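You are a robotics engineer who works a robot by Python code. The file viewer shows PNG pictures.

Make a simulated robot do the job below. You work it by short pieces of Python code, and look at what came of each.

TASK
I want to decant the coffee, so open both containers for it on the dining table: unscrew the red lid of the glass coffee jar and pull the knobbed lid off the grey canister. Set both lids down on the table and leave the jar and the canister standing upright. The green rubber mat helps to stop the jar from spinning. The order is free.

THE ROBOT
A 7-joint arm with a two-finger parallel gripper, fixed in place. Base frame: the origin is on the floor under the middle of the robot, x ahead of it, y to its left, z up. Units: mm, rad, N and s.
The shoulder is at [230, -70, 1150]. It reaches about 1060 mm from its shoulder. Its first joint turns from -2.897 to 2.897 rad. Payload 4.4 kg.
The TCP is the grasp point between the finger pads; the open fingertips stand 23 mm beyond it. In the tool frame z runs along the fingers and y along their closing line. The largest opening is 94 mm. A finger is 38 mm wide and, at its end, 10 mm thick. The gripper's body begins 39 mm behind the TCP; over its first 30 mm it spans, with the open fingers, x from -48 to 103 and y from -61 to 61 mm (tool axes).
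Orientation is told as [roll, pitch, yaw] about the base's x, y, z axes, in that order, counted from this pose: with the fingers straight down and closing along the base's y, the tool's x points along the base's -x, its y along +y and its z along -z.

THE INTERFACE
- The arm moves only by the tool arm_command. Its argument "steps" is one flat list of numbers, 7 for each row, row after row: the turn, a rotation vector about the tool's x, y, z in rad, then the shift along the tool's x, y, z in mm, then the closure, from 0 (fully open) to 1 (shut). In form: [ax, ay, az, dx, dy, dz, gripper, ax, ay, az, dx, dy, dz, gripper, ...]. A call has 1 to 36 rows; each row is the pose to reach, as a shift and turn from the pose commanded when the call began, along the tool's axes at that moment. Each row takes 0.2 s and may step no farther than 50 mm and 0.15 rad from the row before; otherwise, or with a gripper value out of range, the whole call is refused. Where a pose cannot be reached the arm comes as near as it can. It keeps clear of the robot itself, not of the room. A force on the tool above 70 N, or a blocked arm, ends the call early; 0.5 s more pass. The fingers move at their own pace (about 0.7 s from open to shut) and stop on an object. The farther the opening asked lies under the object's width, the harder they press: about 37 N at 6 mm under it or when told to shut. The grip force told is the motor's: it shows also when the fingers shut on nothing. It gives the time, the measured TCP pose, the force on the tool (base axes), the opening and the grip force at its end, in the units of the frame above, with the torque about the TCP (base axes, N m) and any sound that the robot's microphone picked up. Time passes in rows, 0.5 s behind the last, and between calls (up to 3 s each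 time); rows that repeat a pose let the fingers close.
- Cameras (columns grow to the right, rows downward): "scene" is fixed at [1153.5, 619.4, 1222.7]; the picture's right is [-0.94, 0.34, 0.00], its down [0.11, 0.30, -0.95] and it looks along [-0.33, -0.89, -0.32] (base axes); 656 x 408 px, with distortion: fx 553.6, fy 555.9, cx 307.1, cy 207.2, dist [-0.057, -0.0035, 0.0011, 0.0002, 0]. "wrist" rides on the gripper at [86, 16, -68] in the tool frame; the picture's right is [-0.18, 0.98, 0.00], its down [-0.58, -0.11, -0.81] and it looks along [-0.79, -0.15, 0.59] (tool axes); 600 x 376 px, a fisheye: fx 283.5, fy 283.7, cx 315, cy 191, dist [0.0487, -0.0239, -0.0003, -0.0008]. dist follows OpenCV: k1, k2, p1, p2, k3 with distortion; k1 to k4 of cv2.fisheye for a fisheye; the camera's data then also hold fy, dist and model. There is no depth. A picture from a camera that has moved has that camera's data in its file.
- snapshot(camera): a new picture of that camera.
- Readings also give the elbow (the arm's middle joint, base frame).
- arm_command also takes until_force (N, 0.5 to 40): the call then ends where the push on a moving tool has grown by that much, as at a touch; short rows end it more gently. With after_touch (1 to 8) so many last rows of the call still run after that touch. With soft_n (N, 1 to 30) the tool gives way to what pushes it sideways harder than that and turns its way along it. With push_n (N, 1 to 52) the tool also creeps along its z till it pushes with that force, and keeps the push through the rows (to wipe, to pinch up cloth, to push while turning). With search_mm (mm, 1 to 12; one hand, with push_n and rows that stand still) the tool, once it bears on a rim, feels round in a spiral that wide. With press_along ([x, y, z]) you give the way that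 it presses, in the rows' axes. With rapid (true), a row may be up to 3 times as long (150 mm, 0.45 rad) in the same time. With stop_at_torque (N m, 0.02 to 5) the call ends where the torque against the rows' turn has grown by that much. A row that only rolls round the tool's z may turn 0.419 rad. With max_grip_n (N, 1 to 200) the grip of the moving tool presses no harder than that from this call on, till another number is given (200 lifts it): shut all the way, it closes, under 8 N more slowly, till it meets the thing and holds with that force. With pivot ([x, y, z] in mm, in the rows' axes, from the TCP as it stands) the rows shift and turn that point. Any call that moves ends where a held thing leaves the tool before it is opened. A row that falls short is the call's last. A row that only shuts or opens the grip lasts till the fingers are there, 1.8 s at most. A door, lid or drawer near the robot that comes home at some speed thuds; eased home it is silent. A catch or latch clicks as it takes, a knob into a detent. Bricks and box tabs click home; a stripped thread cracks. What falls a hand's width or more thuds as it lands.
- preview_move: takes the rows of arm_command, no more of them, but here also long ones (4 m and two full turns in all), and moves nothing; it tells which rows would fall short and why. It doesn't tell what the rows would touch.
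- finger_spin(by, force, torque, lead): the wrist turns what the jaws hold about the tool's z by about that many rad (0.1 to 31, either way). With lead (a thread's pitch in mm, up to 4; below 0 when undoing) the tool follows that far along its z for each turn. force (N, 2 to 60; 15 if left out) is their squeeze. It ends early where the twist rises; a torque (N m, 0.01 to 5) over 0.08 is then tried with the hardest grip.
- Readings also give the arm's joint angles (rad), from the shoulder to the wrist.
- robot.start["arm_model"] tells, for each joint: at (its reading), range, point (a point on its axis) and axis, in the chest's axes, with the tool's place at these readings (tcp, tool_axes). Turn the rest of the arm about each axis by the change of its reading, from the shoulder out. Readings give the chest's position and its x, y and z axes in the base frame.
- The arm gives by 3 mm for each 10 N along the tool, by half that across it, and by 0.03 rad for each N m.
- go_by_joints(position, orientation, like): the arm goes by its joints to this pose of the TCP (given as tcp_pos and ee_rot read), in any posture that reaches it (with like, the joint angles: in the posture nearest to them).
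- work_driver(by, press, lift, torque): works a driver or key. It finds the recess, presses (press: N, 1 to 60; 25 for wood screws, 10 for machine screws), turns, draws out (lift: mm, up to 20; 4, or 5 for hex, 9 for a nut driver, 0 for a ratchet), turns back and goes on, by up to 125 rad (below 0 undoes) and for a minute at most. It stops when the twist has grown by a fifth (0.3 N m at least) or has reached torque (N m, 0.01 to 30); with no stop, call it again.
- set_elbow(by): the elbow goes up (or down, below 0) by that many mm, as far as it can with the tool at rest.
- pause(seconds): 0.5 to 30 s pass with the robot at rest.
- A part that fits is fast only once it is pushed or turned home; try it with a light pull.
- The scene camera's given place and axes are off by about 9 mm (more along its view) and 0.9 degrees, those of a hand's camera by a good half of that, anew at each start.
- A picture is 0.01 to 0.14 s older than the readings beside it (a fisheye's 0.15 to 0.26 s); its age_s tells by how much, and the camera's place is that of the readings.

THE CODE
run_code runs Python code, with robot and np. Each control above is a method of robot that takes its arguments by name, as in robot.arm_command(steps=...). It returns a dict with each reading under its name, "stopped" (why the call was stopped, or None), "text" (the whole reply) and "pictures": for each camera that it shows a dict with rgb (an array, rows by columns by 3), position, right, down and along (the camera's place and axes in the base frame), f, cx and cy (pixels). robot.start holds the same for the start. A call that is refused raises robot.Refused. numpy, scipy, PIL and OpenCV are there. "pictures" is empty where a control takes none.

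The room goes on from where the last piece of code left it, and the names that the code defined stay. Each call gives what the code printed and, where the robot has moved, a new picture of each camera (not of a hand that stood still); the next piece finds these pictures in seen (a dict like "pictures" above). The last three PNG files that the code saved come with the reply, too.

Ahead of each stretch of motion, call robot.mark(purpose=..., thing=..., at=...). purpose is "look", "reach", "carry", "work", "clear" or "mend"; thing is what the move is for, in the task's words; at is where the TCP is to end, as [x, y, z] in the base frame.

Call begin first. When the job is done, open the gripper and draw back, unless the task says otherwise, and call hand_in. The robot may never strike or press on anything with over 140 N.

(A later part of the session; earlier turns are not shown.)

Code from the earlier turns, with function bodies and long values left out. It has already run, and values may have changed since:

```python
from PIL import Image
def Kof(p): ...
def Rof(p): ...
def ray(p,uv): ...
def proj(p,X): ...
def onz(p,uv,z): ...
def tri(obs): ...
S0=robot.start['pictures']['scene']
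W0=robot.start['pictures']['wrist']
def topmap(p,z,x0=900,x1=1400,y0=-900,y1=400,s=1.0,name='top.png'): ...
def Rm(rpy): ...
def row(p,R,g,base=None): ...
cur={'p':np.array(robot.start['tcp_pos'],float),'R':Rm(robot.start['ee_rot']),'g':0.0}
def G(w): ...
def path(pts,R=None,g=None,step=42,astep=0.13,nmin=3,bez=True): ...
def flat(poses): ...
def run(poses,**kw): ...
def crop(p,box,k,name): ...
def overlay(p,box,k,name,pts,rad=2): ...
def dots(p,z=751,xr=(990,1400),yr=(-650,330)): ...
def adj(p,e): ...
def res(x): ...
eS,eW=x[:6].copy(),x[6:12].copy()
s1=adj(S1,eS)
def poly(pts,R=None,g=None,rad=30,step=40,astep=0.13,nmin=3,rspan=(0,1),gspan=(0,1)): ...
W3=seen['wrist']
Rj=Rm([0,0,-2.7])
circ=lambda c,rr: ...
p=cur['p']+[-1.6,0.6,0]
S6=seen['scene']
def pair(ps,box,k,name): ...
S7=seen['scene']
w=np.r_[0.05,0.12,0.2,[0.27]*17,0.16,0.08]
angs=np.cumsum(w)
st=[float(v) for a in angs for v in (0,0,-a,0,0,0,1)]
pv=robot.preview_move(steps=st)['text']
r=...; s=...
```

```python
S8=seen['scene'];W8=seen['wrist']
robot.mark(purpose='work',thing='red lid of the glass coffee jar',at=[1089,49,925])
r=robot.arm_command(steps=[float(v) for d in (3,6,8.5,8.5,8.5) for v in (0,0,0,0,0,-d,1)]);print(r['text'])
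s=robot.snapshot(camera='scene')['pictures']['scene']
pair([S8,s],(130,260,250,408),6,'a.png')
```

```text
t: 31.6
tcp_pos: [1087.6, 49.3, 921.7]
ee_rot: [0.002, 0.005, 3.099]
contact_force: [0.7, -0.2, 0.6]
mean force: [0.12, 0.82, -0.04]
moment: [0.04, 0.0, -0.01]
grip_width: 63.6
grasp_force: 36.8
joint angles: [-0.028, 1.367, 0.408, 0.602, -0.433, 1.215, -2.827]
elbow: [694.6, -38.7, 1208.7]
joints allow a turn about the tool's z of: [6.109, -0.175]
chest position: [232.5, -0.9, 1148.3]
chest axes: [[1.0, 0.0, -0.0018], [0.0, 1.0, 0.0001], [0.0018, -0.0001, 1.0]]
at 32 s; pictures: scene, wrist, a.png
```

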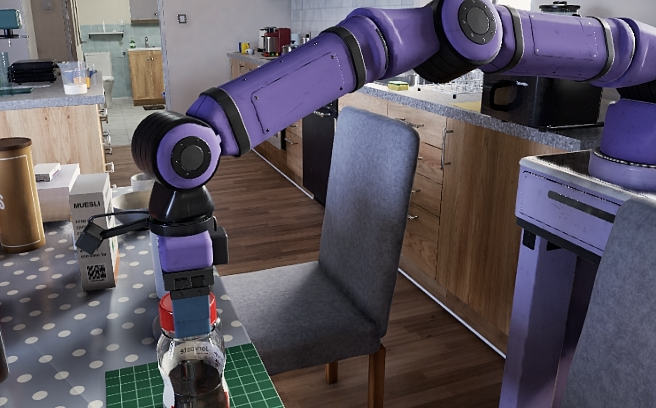

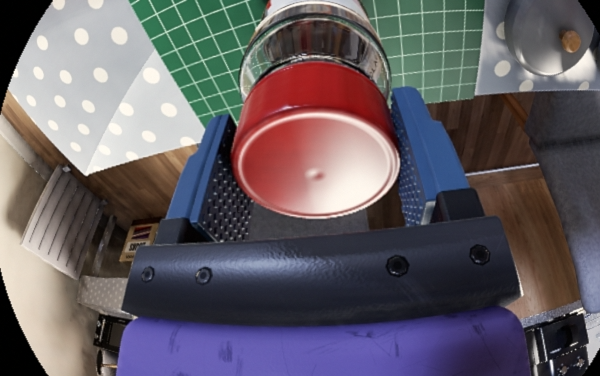

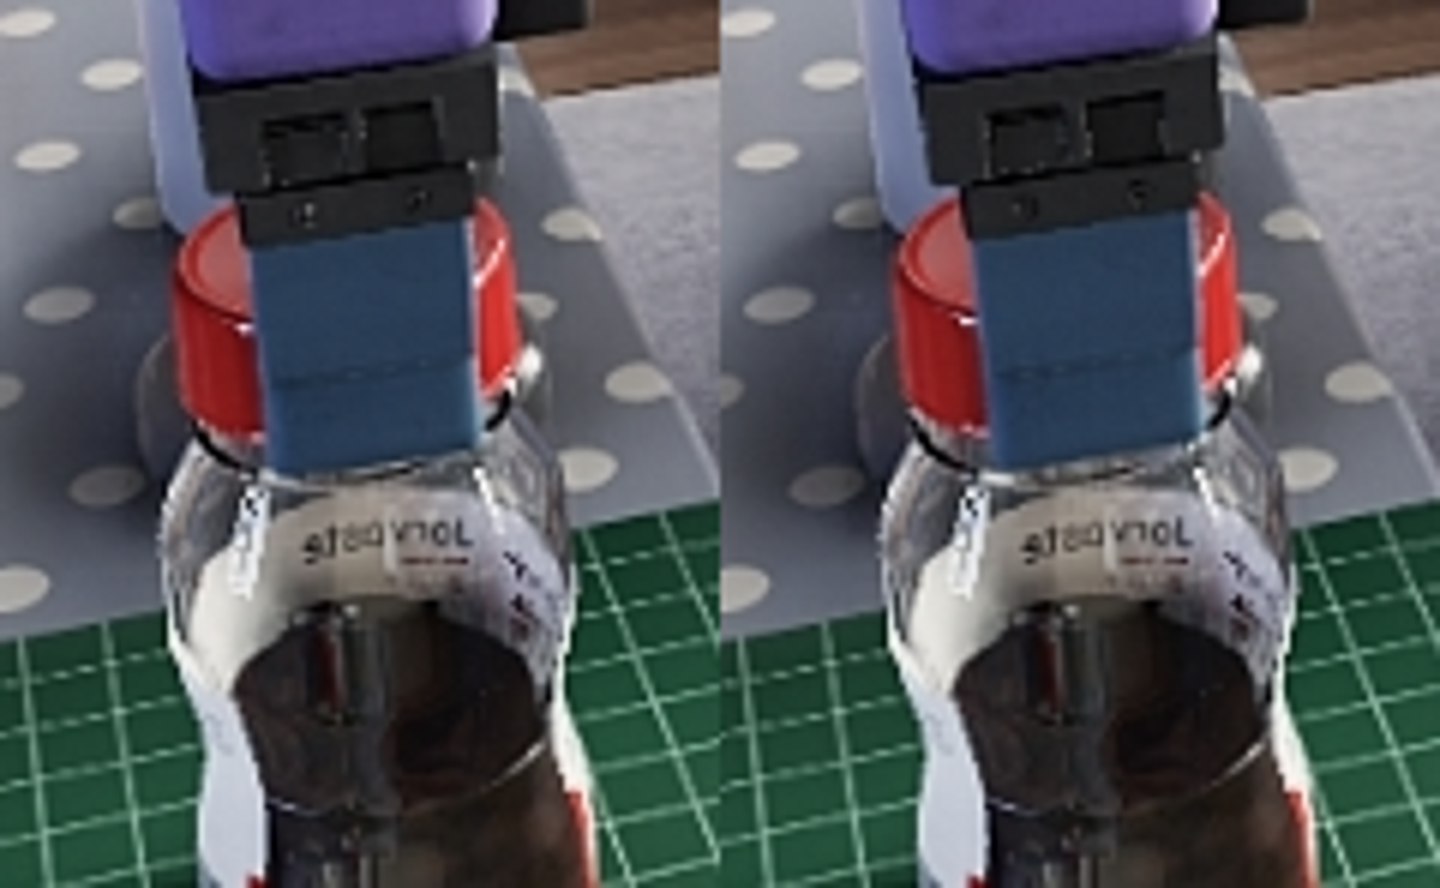

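```python
r=robot.arm_command(steps=[float(v) for d in (3,6,6,6) for v in (0,0,0,0,0,-d,1)]);print(r['text'])
s=robot.snapshot(camera='scene')['pictures']['scene']
pair([S8,s],(130,260,250,408),6,'a.png')
```

```text
t: 32.5
tcp_pos: [1088.6, 48.9, 928.7]
ee_rot: [0.005, 0.006, 3.099]
contact_force: [0.5, 0.9, 0.0]
mean force: [0.14, 0.0, -0.13]
moment: [0.02, -0.02, -0.01]
grip_width: 63.6
grasp_force: 37.1
joint angles: [-0.026, 1.356, 0.408, 0.613, -0.431, 1.218, -2.826]
elbow: [695.7, -43.6, 1212.5]
joints allow a turn about the tool's z of: [6.109, -0.175]
chest position: [232.5, -0.9, 1148.3]
chest axes: [[1.0, 0.0, -0.0018], [0.0, 1.0, 0.0001], [0.0018, -0.0001, 1.0]]
at 33 s; pictures: scene, wrist, a.png
```

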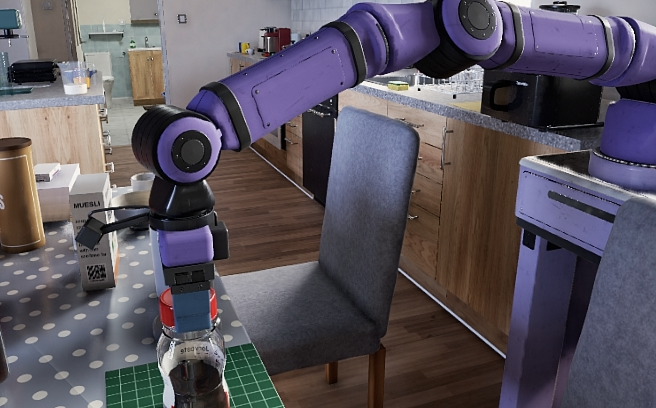

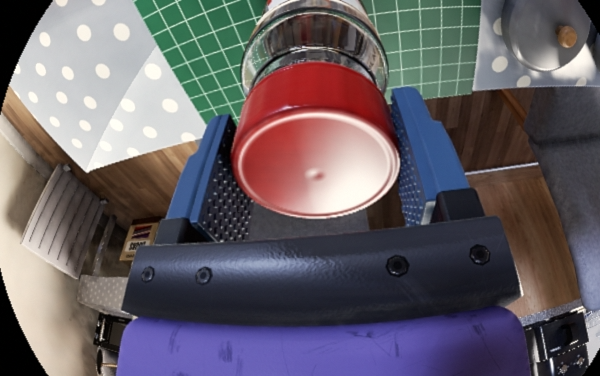

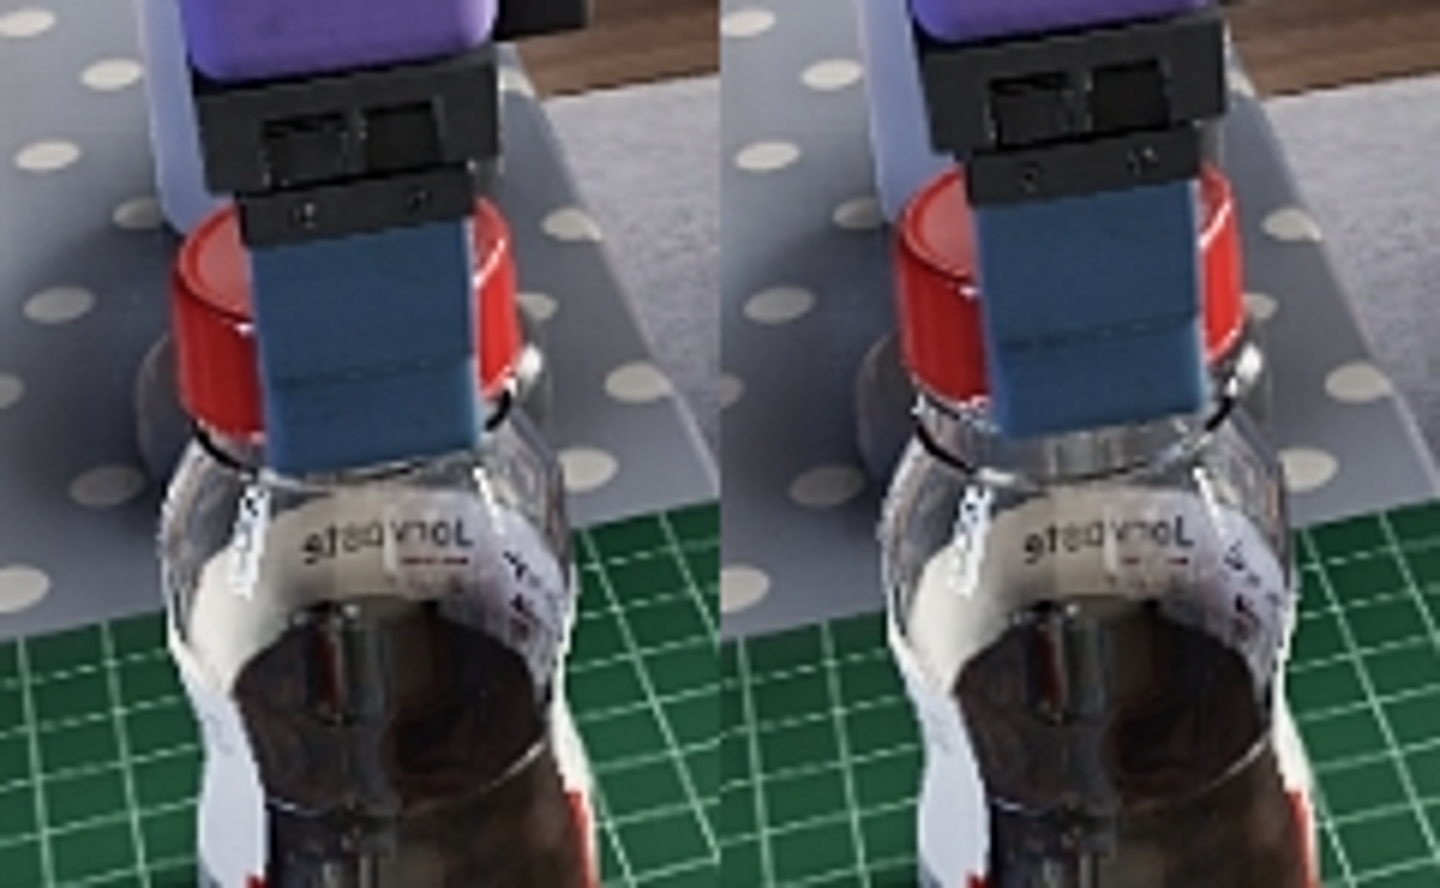

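```python
W9=seen['wrist'];w9=adj(W9,eW)
topmap(w9,753,x0=930,x1=1300,y0=50,y1=500,s=2,name='a.png')
topmap(adj(W0,eW),753,x0=930,x1=1300,y0=50,y1=500,s=2,name='b.png')
w3=adj(W3,eW)
print('box',onz(w3,[(583,210),(599,200)],753))
print('box W0',onz(adj(W0,eW),[(535,211),(550,211)],753))
# top of the near chair's back, for a range of depths
for uv in [(632,198),(655,203),(345,107),(415,128)]:
    d=ray(s1,uv);o=s1['position'];print(uv,[(o+d*((x-o[0])/d[0])).round() for x in (400,450,500,550,600)])
cur.update(p=np.array(r['tcp_pos'],float),R=Rm(r['ee_rot']),g=1.0)
Rp=Rm([0.003,0.004,3.0])
for tgt in [(1031,247,770),(1035,245,770),(1038,245,770),(1028,245,770)]:
    ps=poly([(1088.6,48.9,980),(tgt[0],tgt[1],960),tgt],Rp,rad=[25,70],step=38,rspan=(0.15,0.7))
    print(tgt,len(ps),robot.preview_move(steps=flat(ps))['text'])
```

```text
box [[1280.155  145.763  753.   ]
 [1261.12   166.015  753.   ]]
box W0 [[1215.481  259.213  753.   ]
 [1238.26   350.823  753.   ]]
(632, 198) [array([400.,  40., 960.]), array([450.,  79., 978.]), array([500., 117., 995.]), array([ 550.,  156., 1013.]), array([ 600.,  195., 1030.])]
(655, 203) [array([400.,  80., 964.]), array([450., 116., 982.]), array([500., 152., 999.]), array([ 550.,  188., 1016.]), array([ 600.,  224., 1034.])]
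(345, 107) [array([  400., -1065.,   944.]), array([ 450., -953.,  963.]), array([ 500., -840.,  981.]), array([ 550., -728., 1000.]), array([ 600., -616., 1019.])]
(415, 128) [array([ 400., -617.,  952.]), array([ 450., -535.,  970.]), array([ 500., -452.,  989.]), array([ 550., -370., 1007.]), array([ 600., -287., 1025.])]
(1031, 247, 770) 14 every row is in reach
(1035, 245, 770) 14 every row is in reach
(1038, 245, 770) 14 would fall short: row 13, 14 (row 13: the arm is stretched; short by 9.0 mm and 0.0 rad; no clear posture reaches the last pose from here; it does with the tool turned by [0.314, -0.419, 0.0] rad about the base axes)
(1028, 245, 770) 14 every row is in reach
at 33 s; pictures: scene, wrist, a.png, b.png
```

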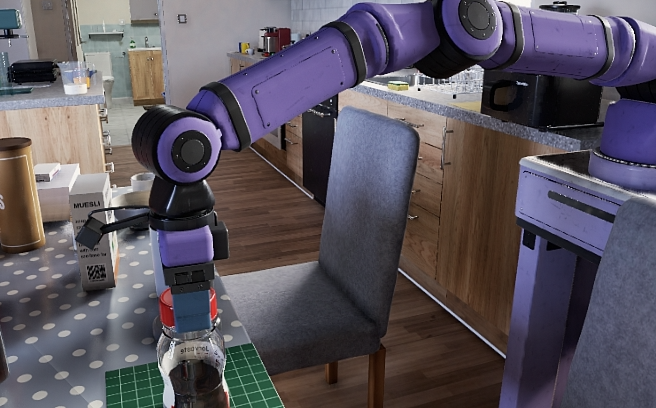

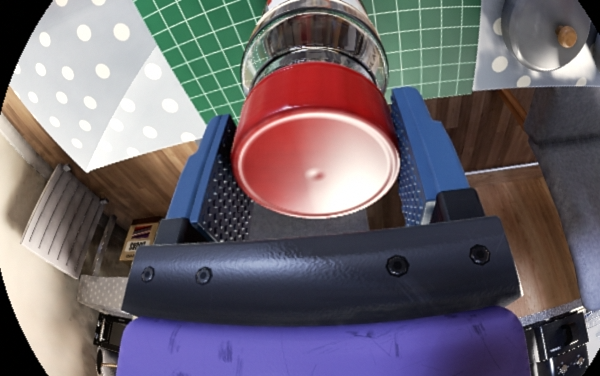

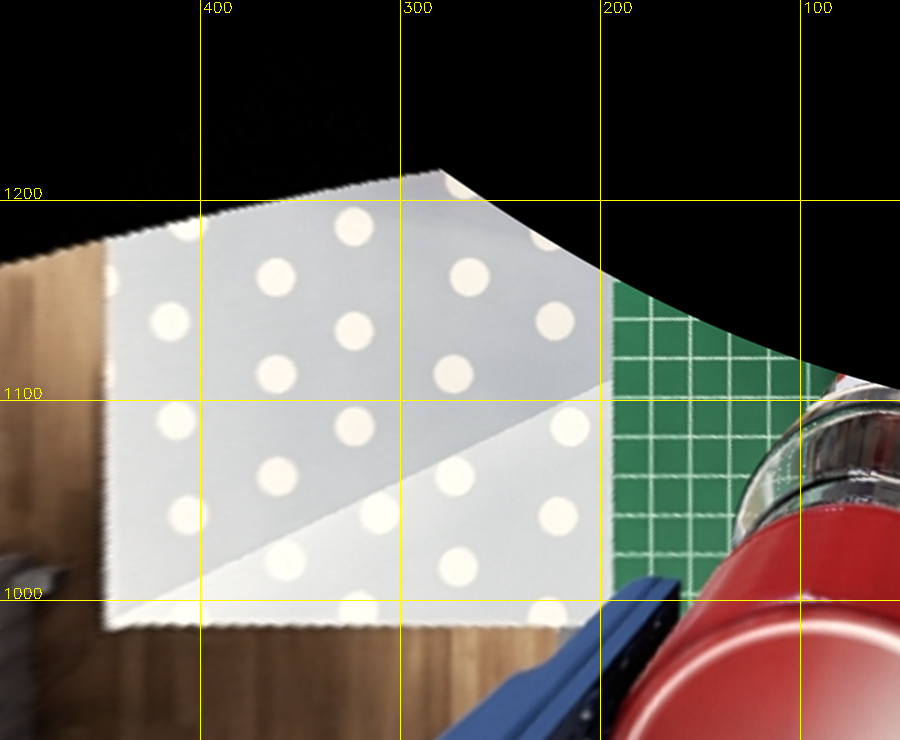

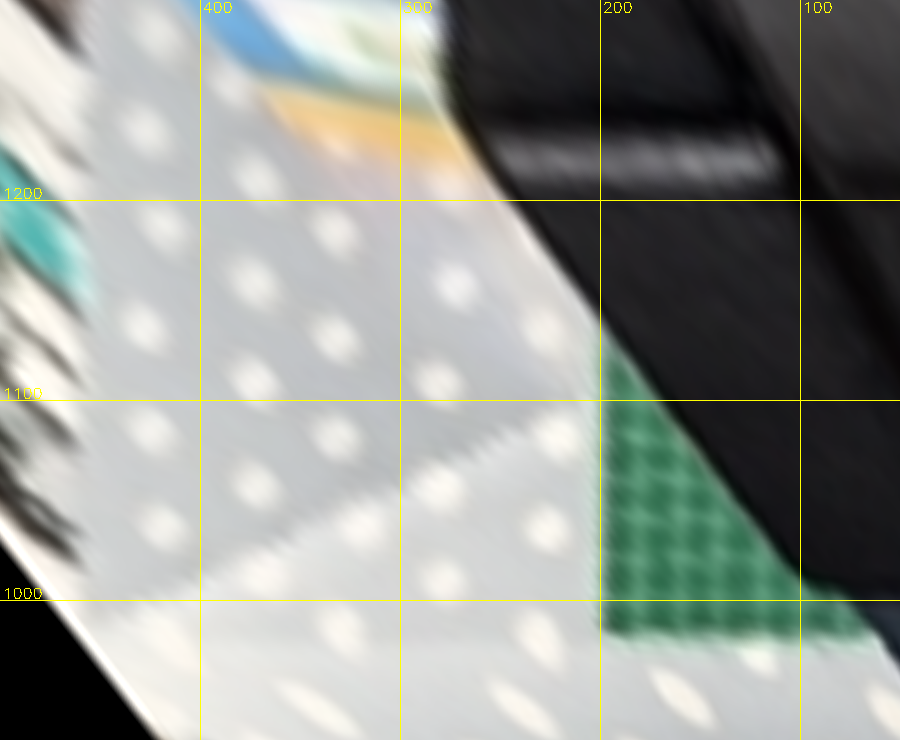

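```python
robot.mark(purpose='carry',thing='red lid of the glass coffee jar',at=[1032,243,779])
r=run(poly([(1088.6,48.9,980),(1032,243,965),(1032,243,796)],Rp,rad=[25,70],step=36,rspan=(0.15,0.7)))
```

```text
t: 35.7
tcp_pos: [1031.9, 242.5, 794.8]
ee_rot: [0.0, 0.003, 3.005]
contact_force: [-0.5, 0.3, -0.6]
moment: [0.01, 0.0, -0.01]
grip_width: 63.6
grasp_force: 37.1
joint angles: [-0.295, 1.576, 0.377, 0.449, -0.417, 1.147, -2.532]
elbow: [671.6, 78.5, 1108.5]
joints allow a turn about the tool's z of: [5.76, -0.524]
chest position: [232.4, -0.5, 1148.3]
chest axes: [[1.0, 0.0, -0.0018], [0.0, 1.0, -0.0003], [0.0018, 0.0003, 1.0]]
at 36 s; pictures: scene, wrist
```

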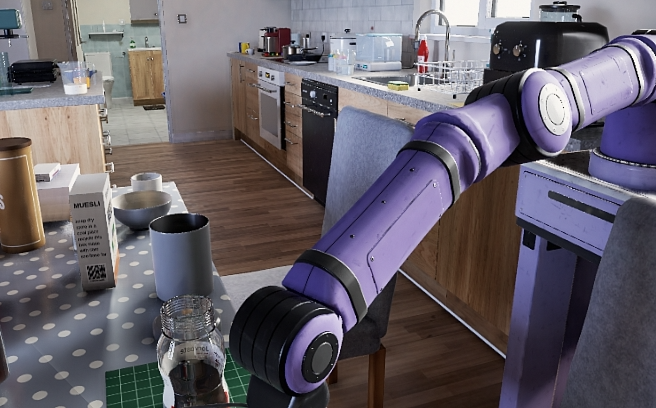

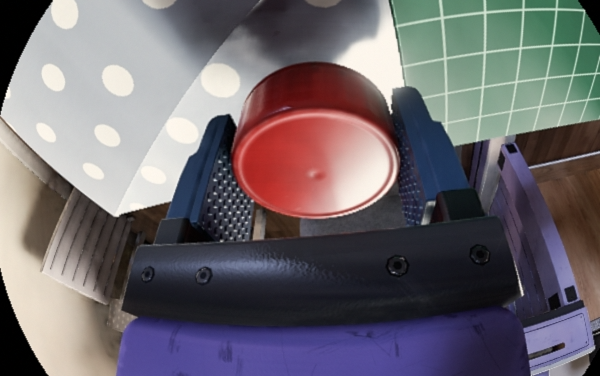

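```python
w10=adj(seen['wrist'],eW)
e=onz(w10,[(135,209),(470,143),(560,126)],753);m=onz(w10,[(391,5),(404,75)],754);print(e,m)
if e[:,0].max()<994 and m[:,1].max()<200:
    p=cur['p'].copy()
    r=run([(p+[0,0,-d],Rp,1.0) for d in (4,8,11,13,15,17,19,21,23,25)],until_force=3)
```

```text
[[992.05  410.964 753.   ]
 [983.455 163.442 753.   ]
 [983.402  98.016 753.   ]] [[1070.74   198.611  754.   ]
 [1037.873  198.377  754.   ]]
t: 38.2
tcp_pos: [1032.8, 244.8, 776.0]
ee_rot: [0.002, 0.003, 3.005]
contact_force: [0.0, 0.3, -0.6]
moment: [0.0, 0.0, -0.03]
grip_width: 63.6
grasp_force: 37.2
joint angles: [-0.314, 1.648, 0.379, 0.335, -0.412, 1.182, -2.557]
elbow: [666.1, 89.3, 1073.3]
joints allow a turn about the tool's z of: [5.585, -0.349]
chest position: [232.4, -0.5, 1148.3]
chest axes: [[1.0, 0.0, -0.0017], [0.0, 1.0, -0.0003], [0.0017, 0.0003, 1.0]]
stopped in row 10: the force on the tool changed by as much as was asked; the commanded pose now lies on the row's line, as far along as the tool got
at 38 s; pictures: scene, wrist
```

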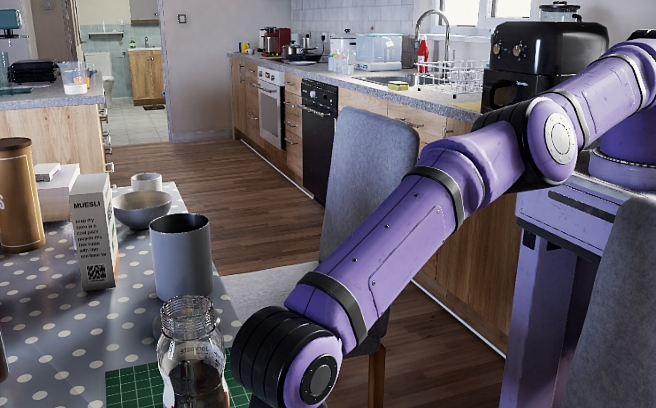

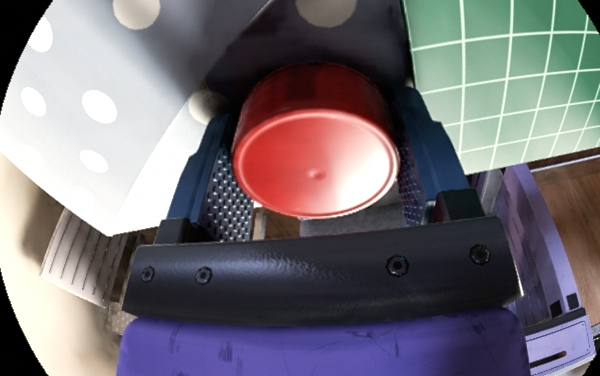

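```python
robot.mark(purpose='clear',thing='red lid of the glass coffee jar',at=[1038,245,1000])
save=dict(cur);p=cur['p'].copy();cur['g']=G(74)
ps=[(p,cur['R'],G(74))]+poly([p+[0,0,70],(1038,245,1000)],None,0,rad=30,step=38,gspan=(0.03,0.25))
cur.update(save)
pv=robot.preview_move(steps=flat(ps))['text'];print(pv)
if pv.startswith('every'): r=run(ps)
s=robot.snapshot(camera='scene')['pictures']['scene'];w=robot.snapshot(camera='wrist')['pictures']['wrist']
pair([S0,s],(0,130,300,408),2.6,'a.png');crop(w,(0,0,600,240),2.6,'b.png')
```

```text
every row is in reach
t: 41.5
tcp_pos: [1035.7, 243.6, 998.1]
ee_rot: [0.003, -0.003, 2.996]
contact_force: [-0.1, 0.8, 0.3]
moment: [0.04, -0.01, -0.02]
grip_width: 93.6
grasp_force: 0.1
joint angles: [-0.264, 1.271, 0.389, 0.613, -0.387, 1.302, -2.503]
elbow: [666.2, 63.6, 1254.0]
joints allow a turn about the tool's z of: [5.76, -0.524]
chest position: [232.4, -0.5, 1148.3]
chest axes: [[1.0, 0.0, -0.0017], [0.0, 1.0, -0.0002], [0.0017, 0.0002, 1.0]]
at 41 s; pictures: scene, wrist, a.png, b.png
```

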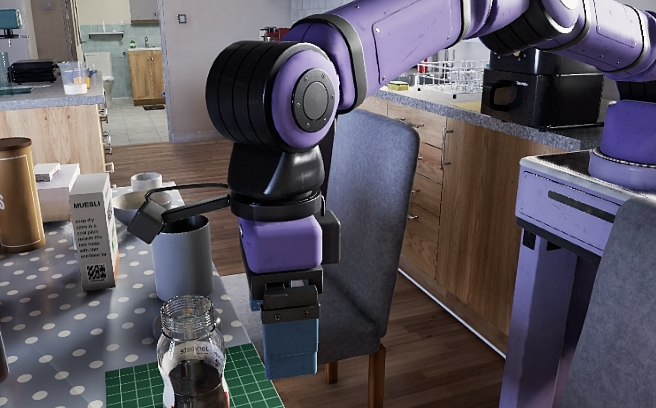

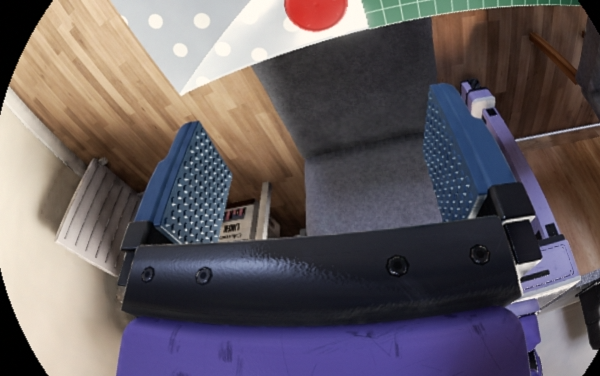

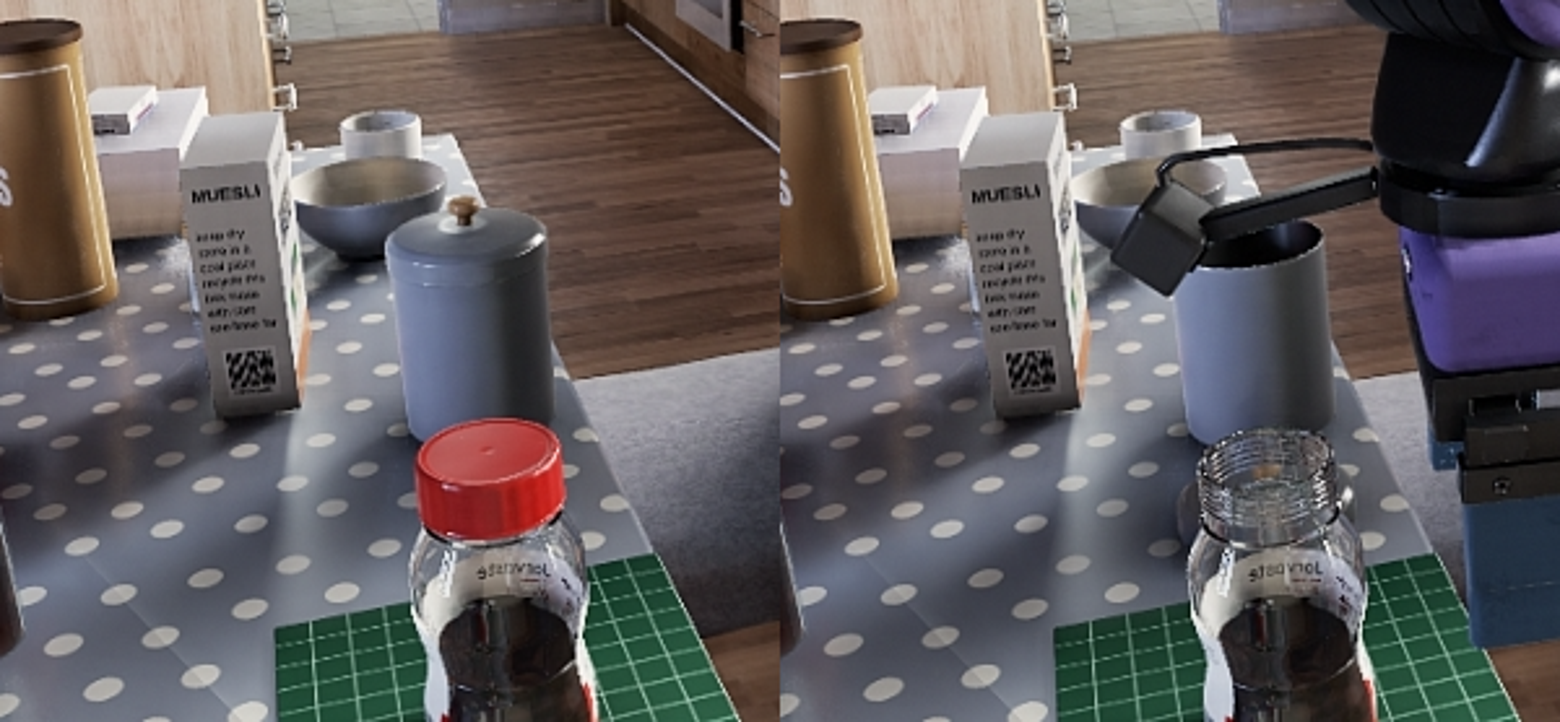

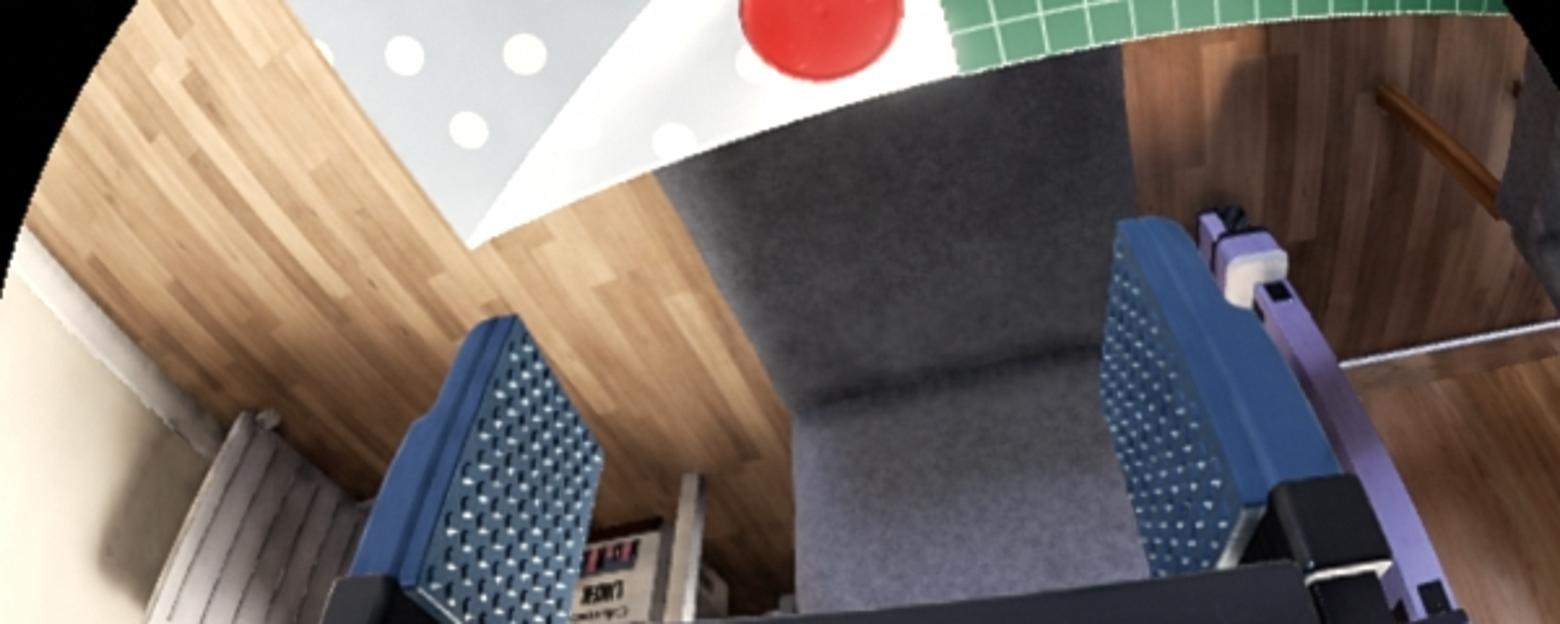

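Request:
hand_in()

```text
Handed in.
```

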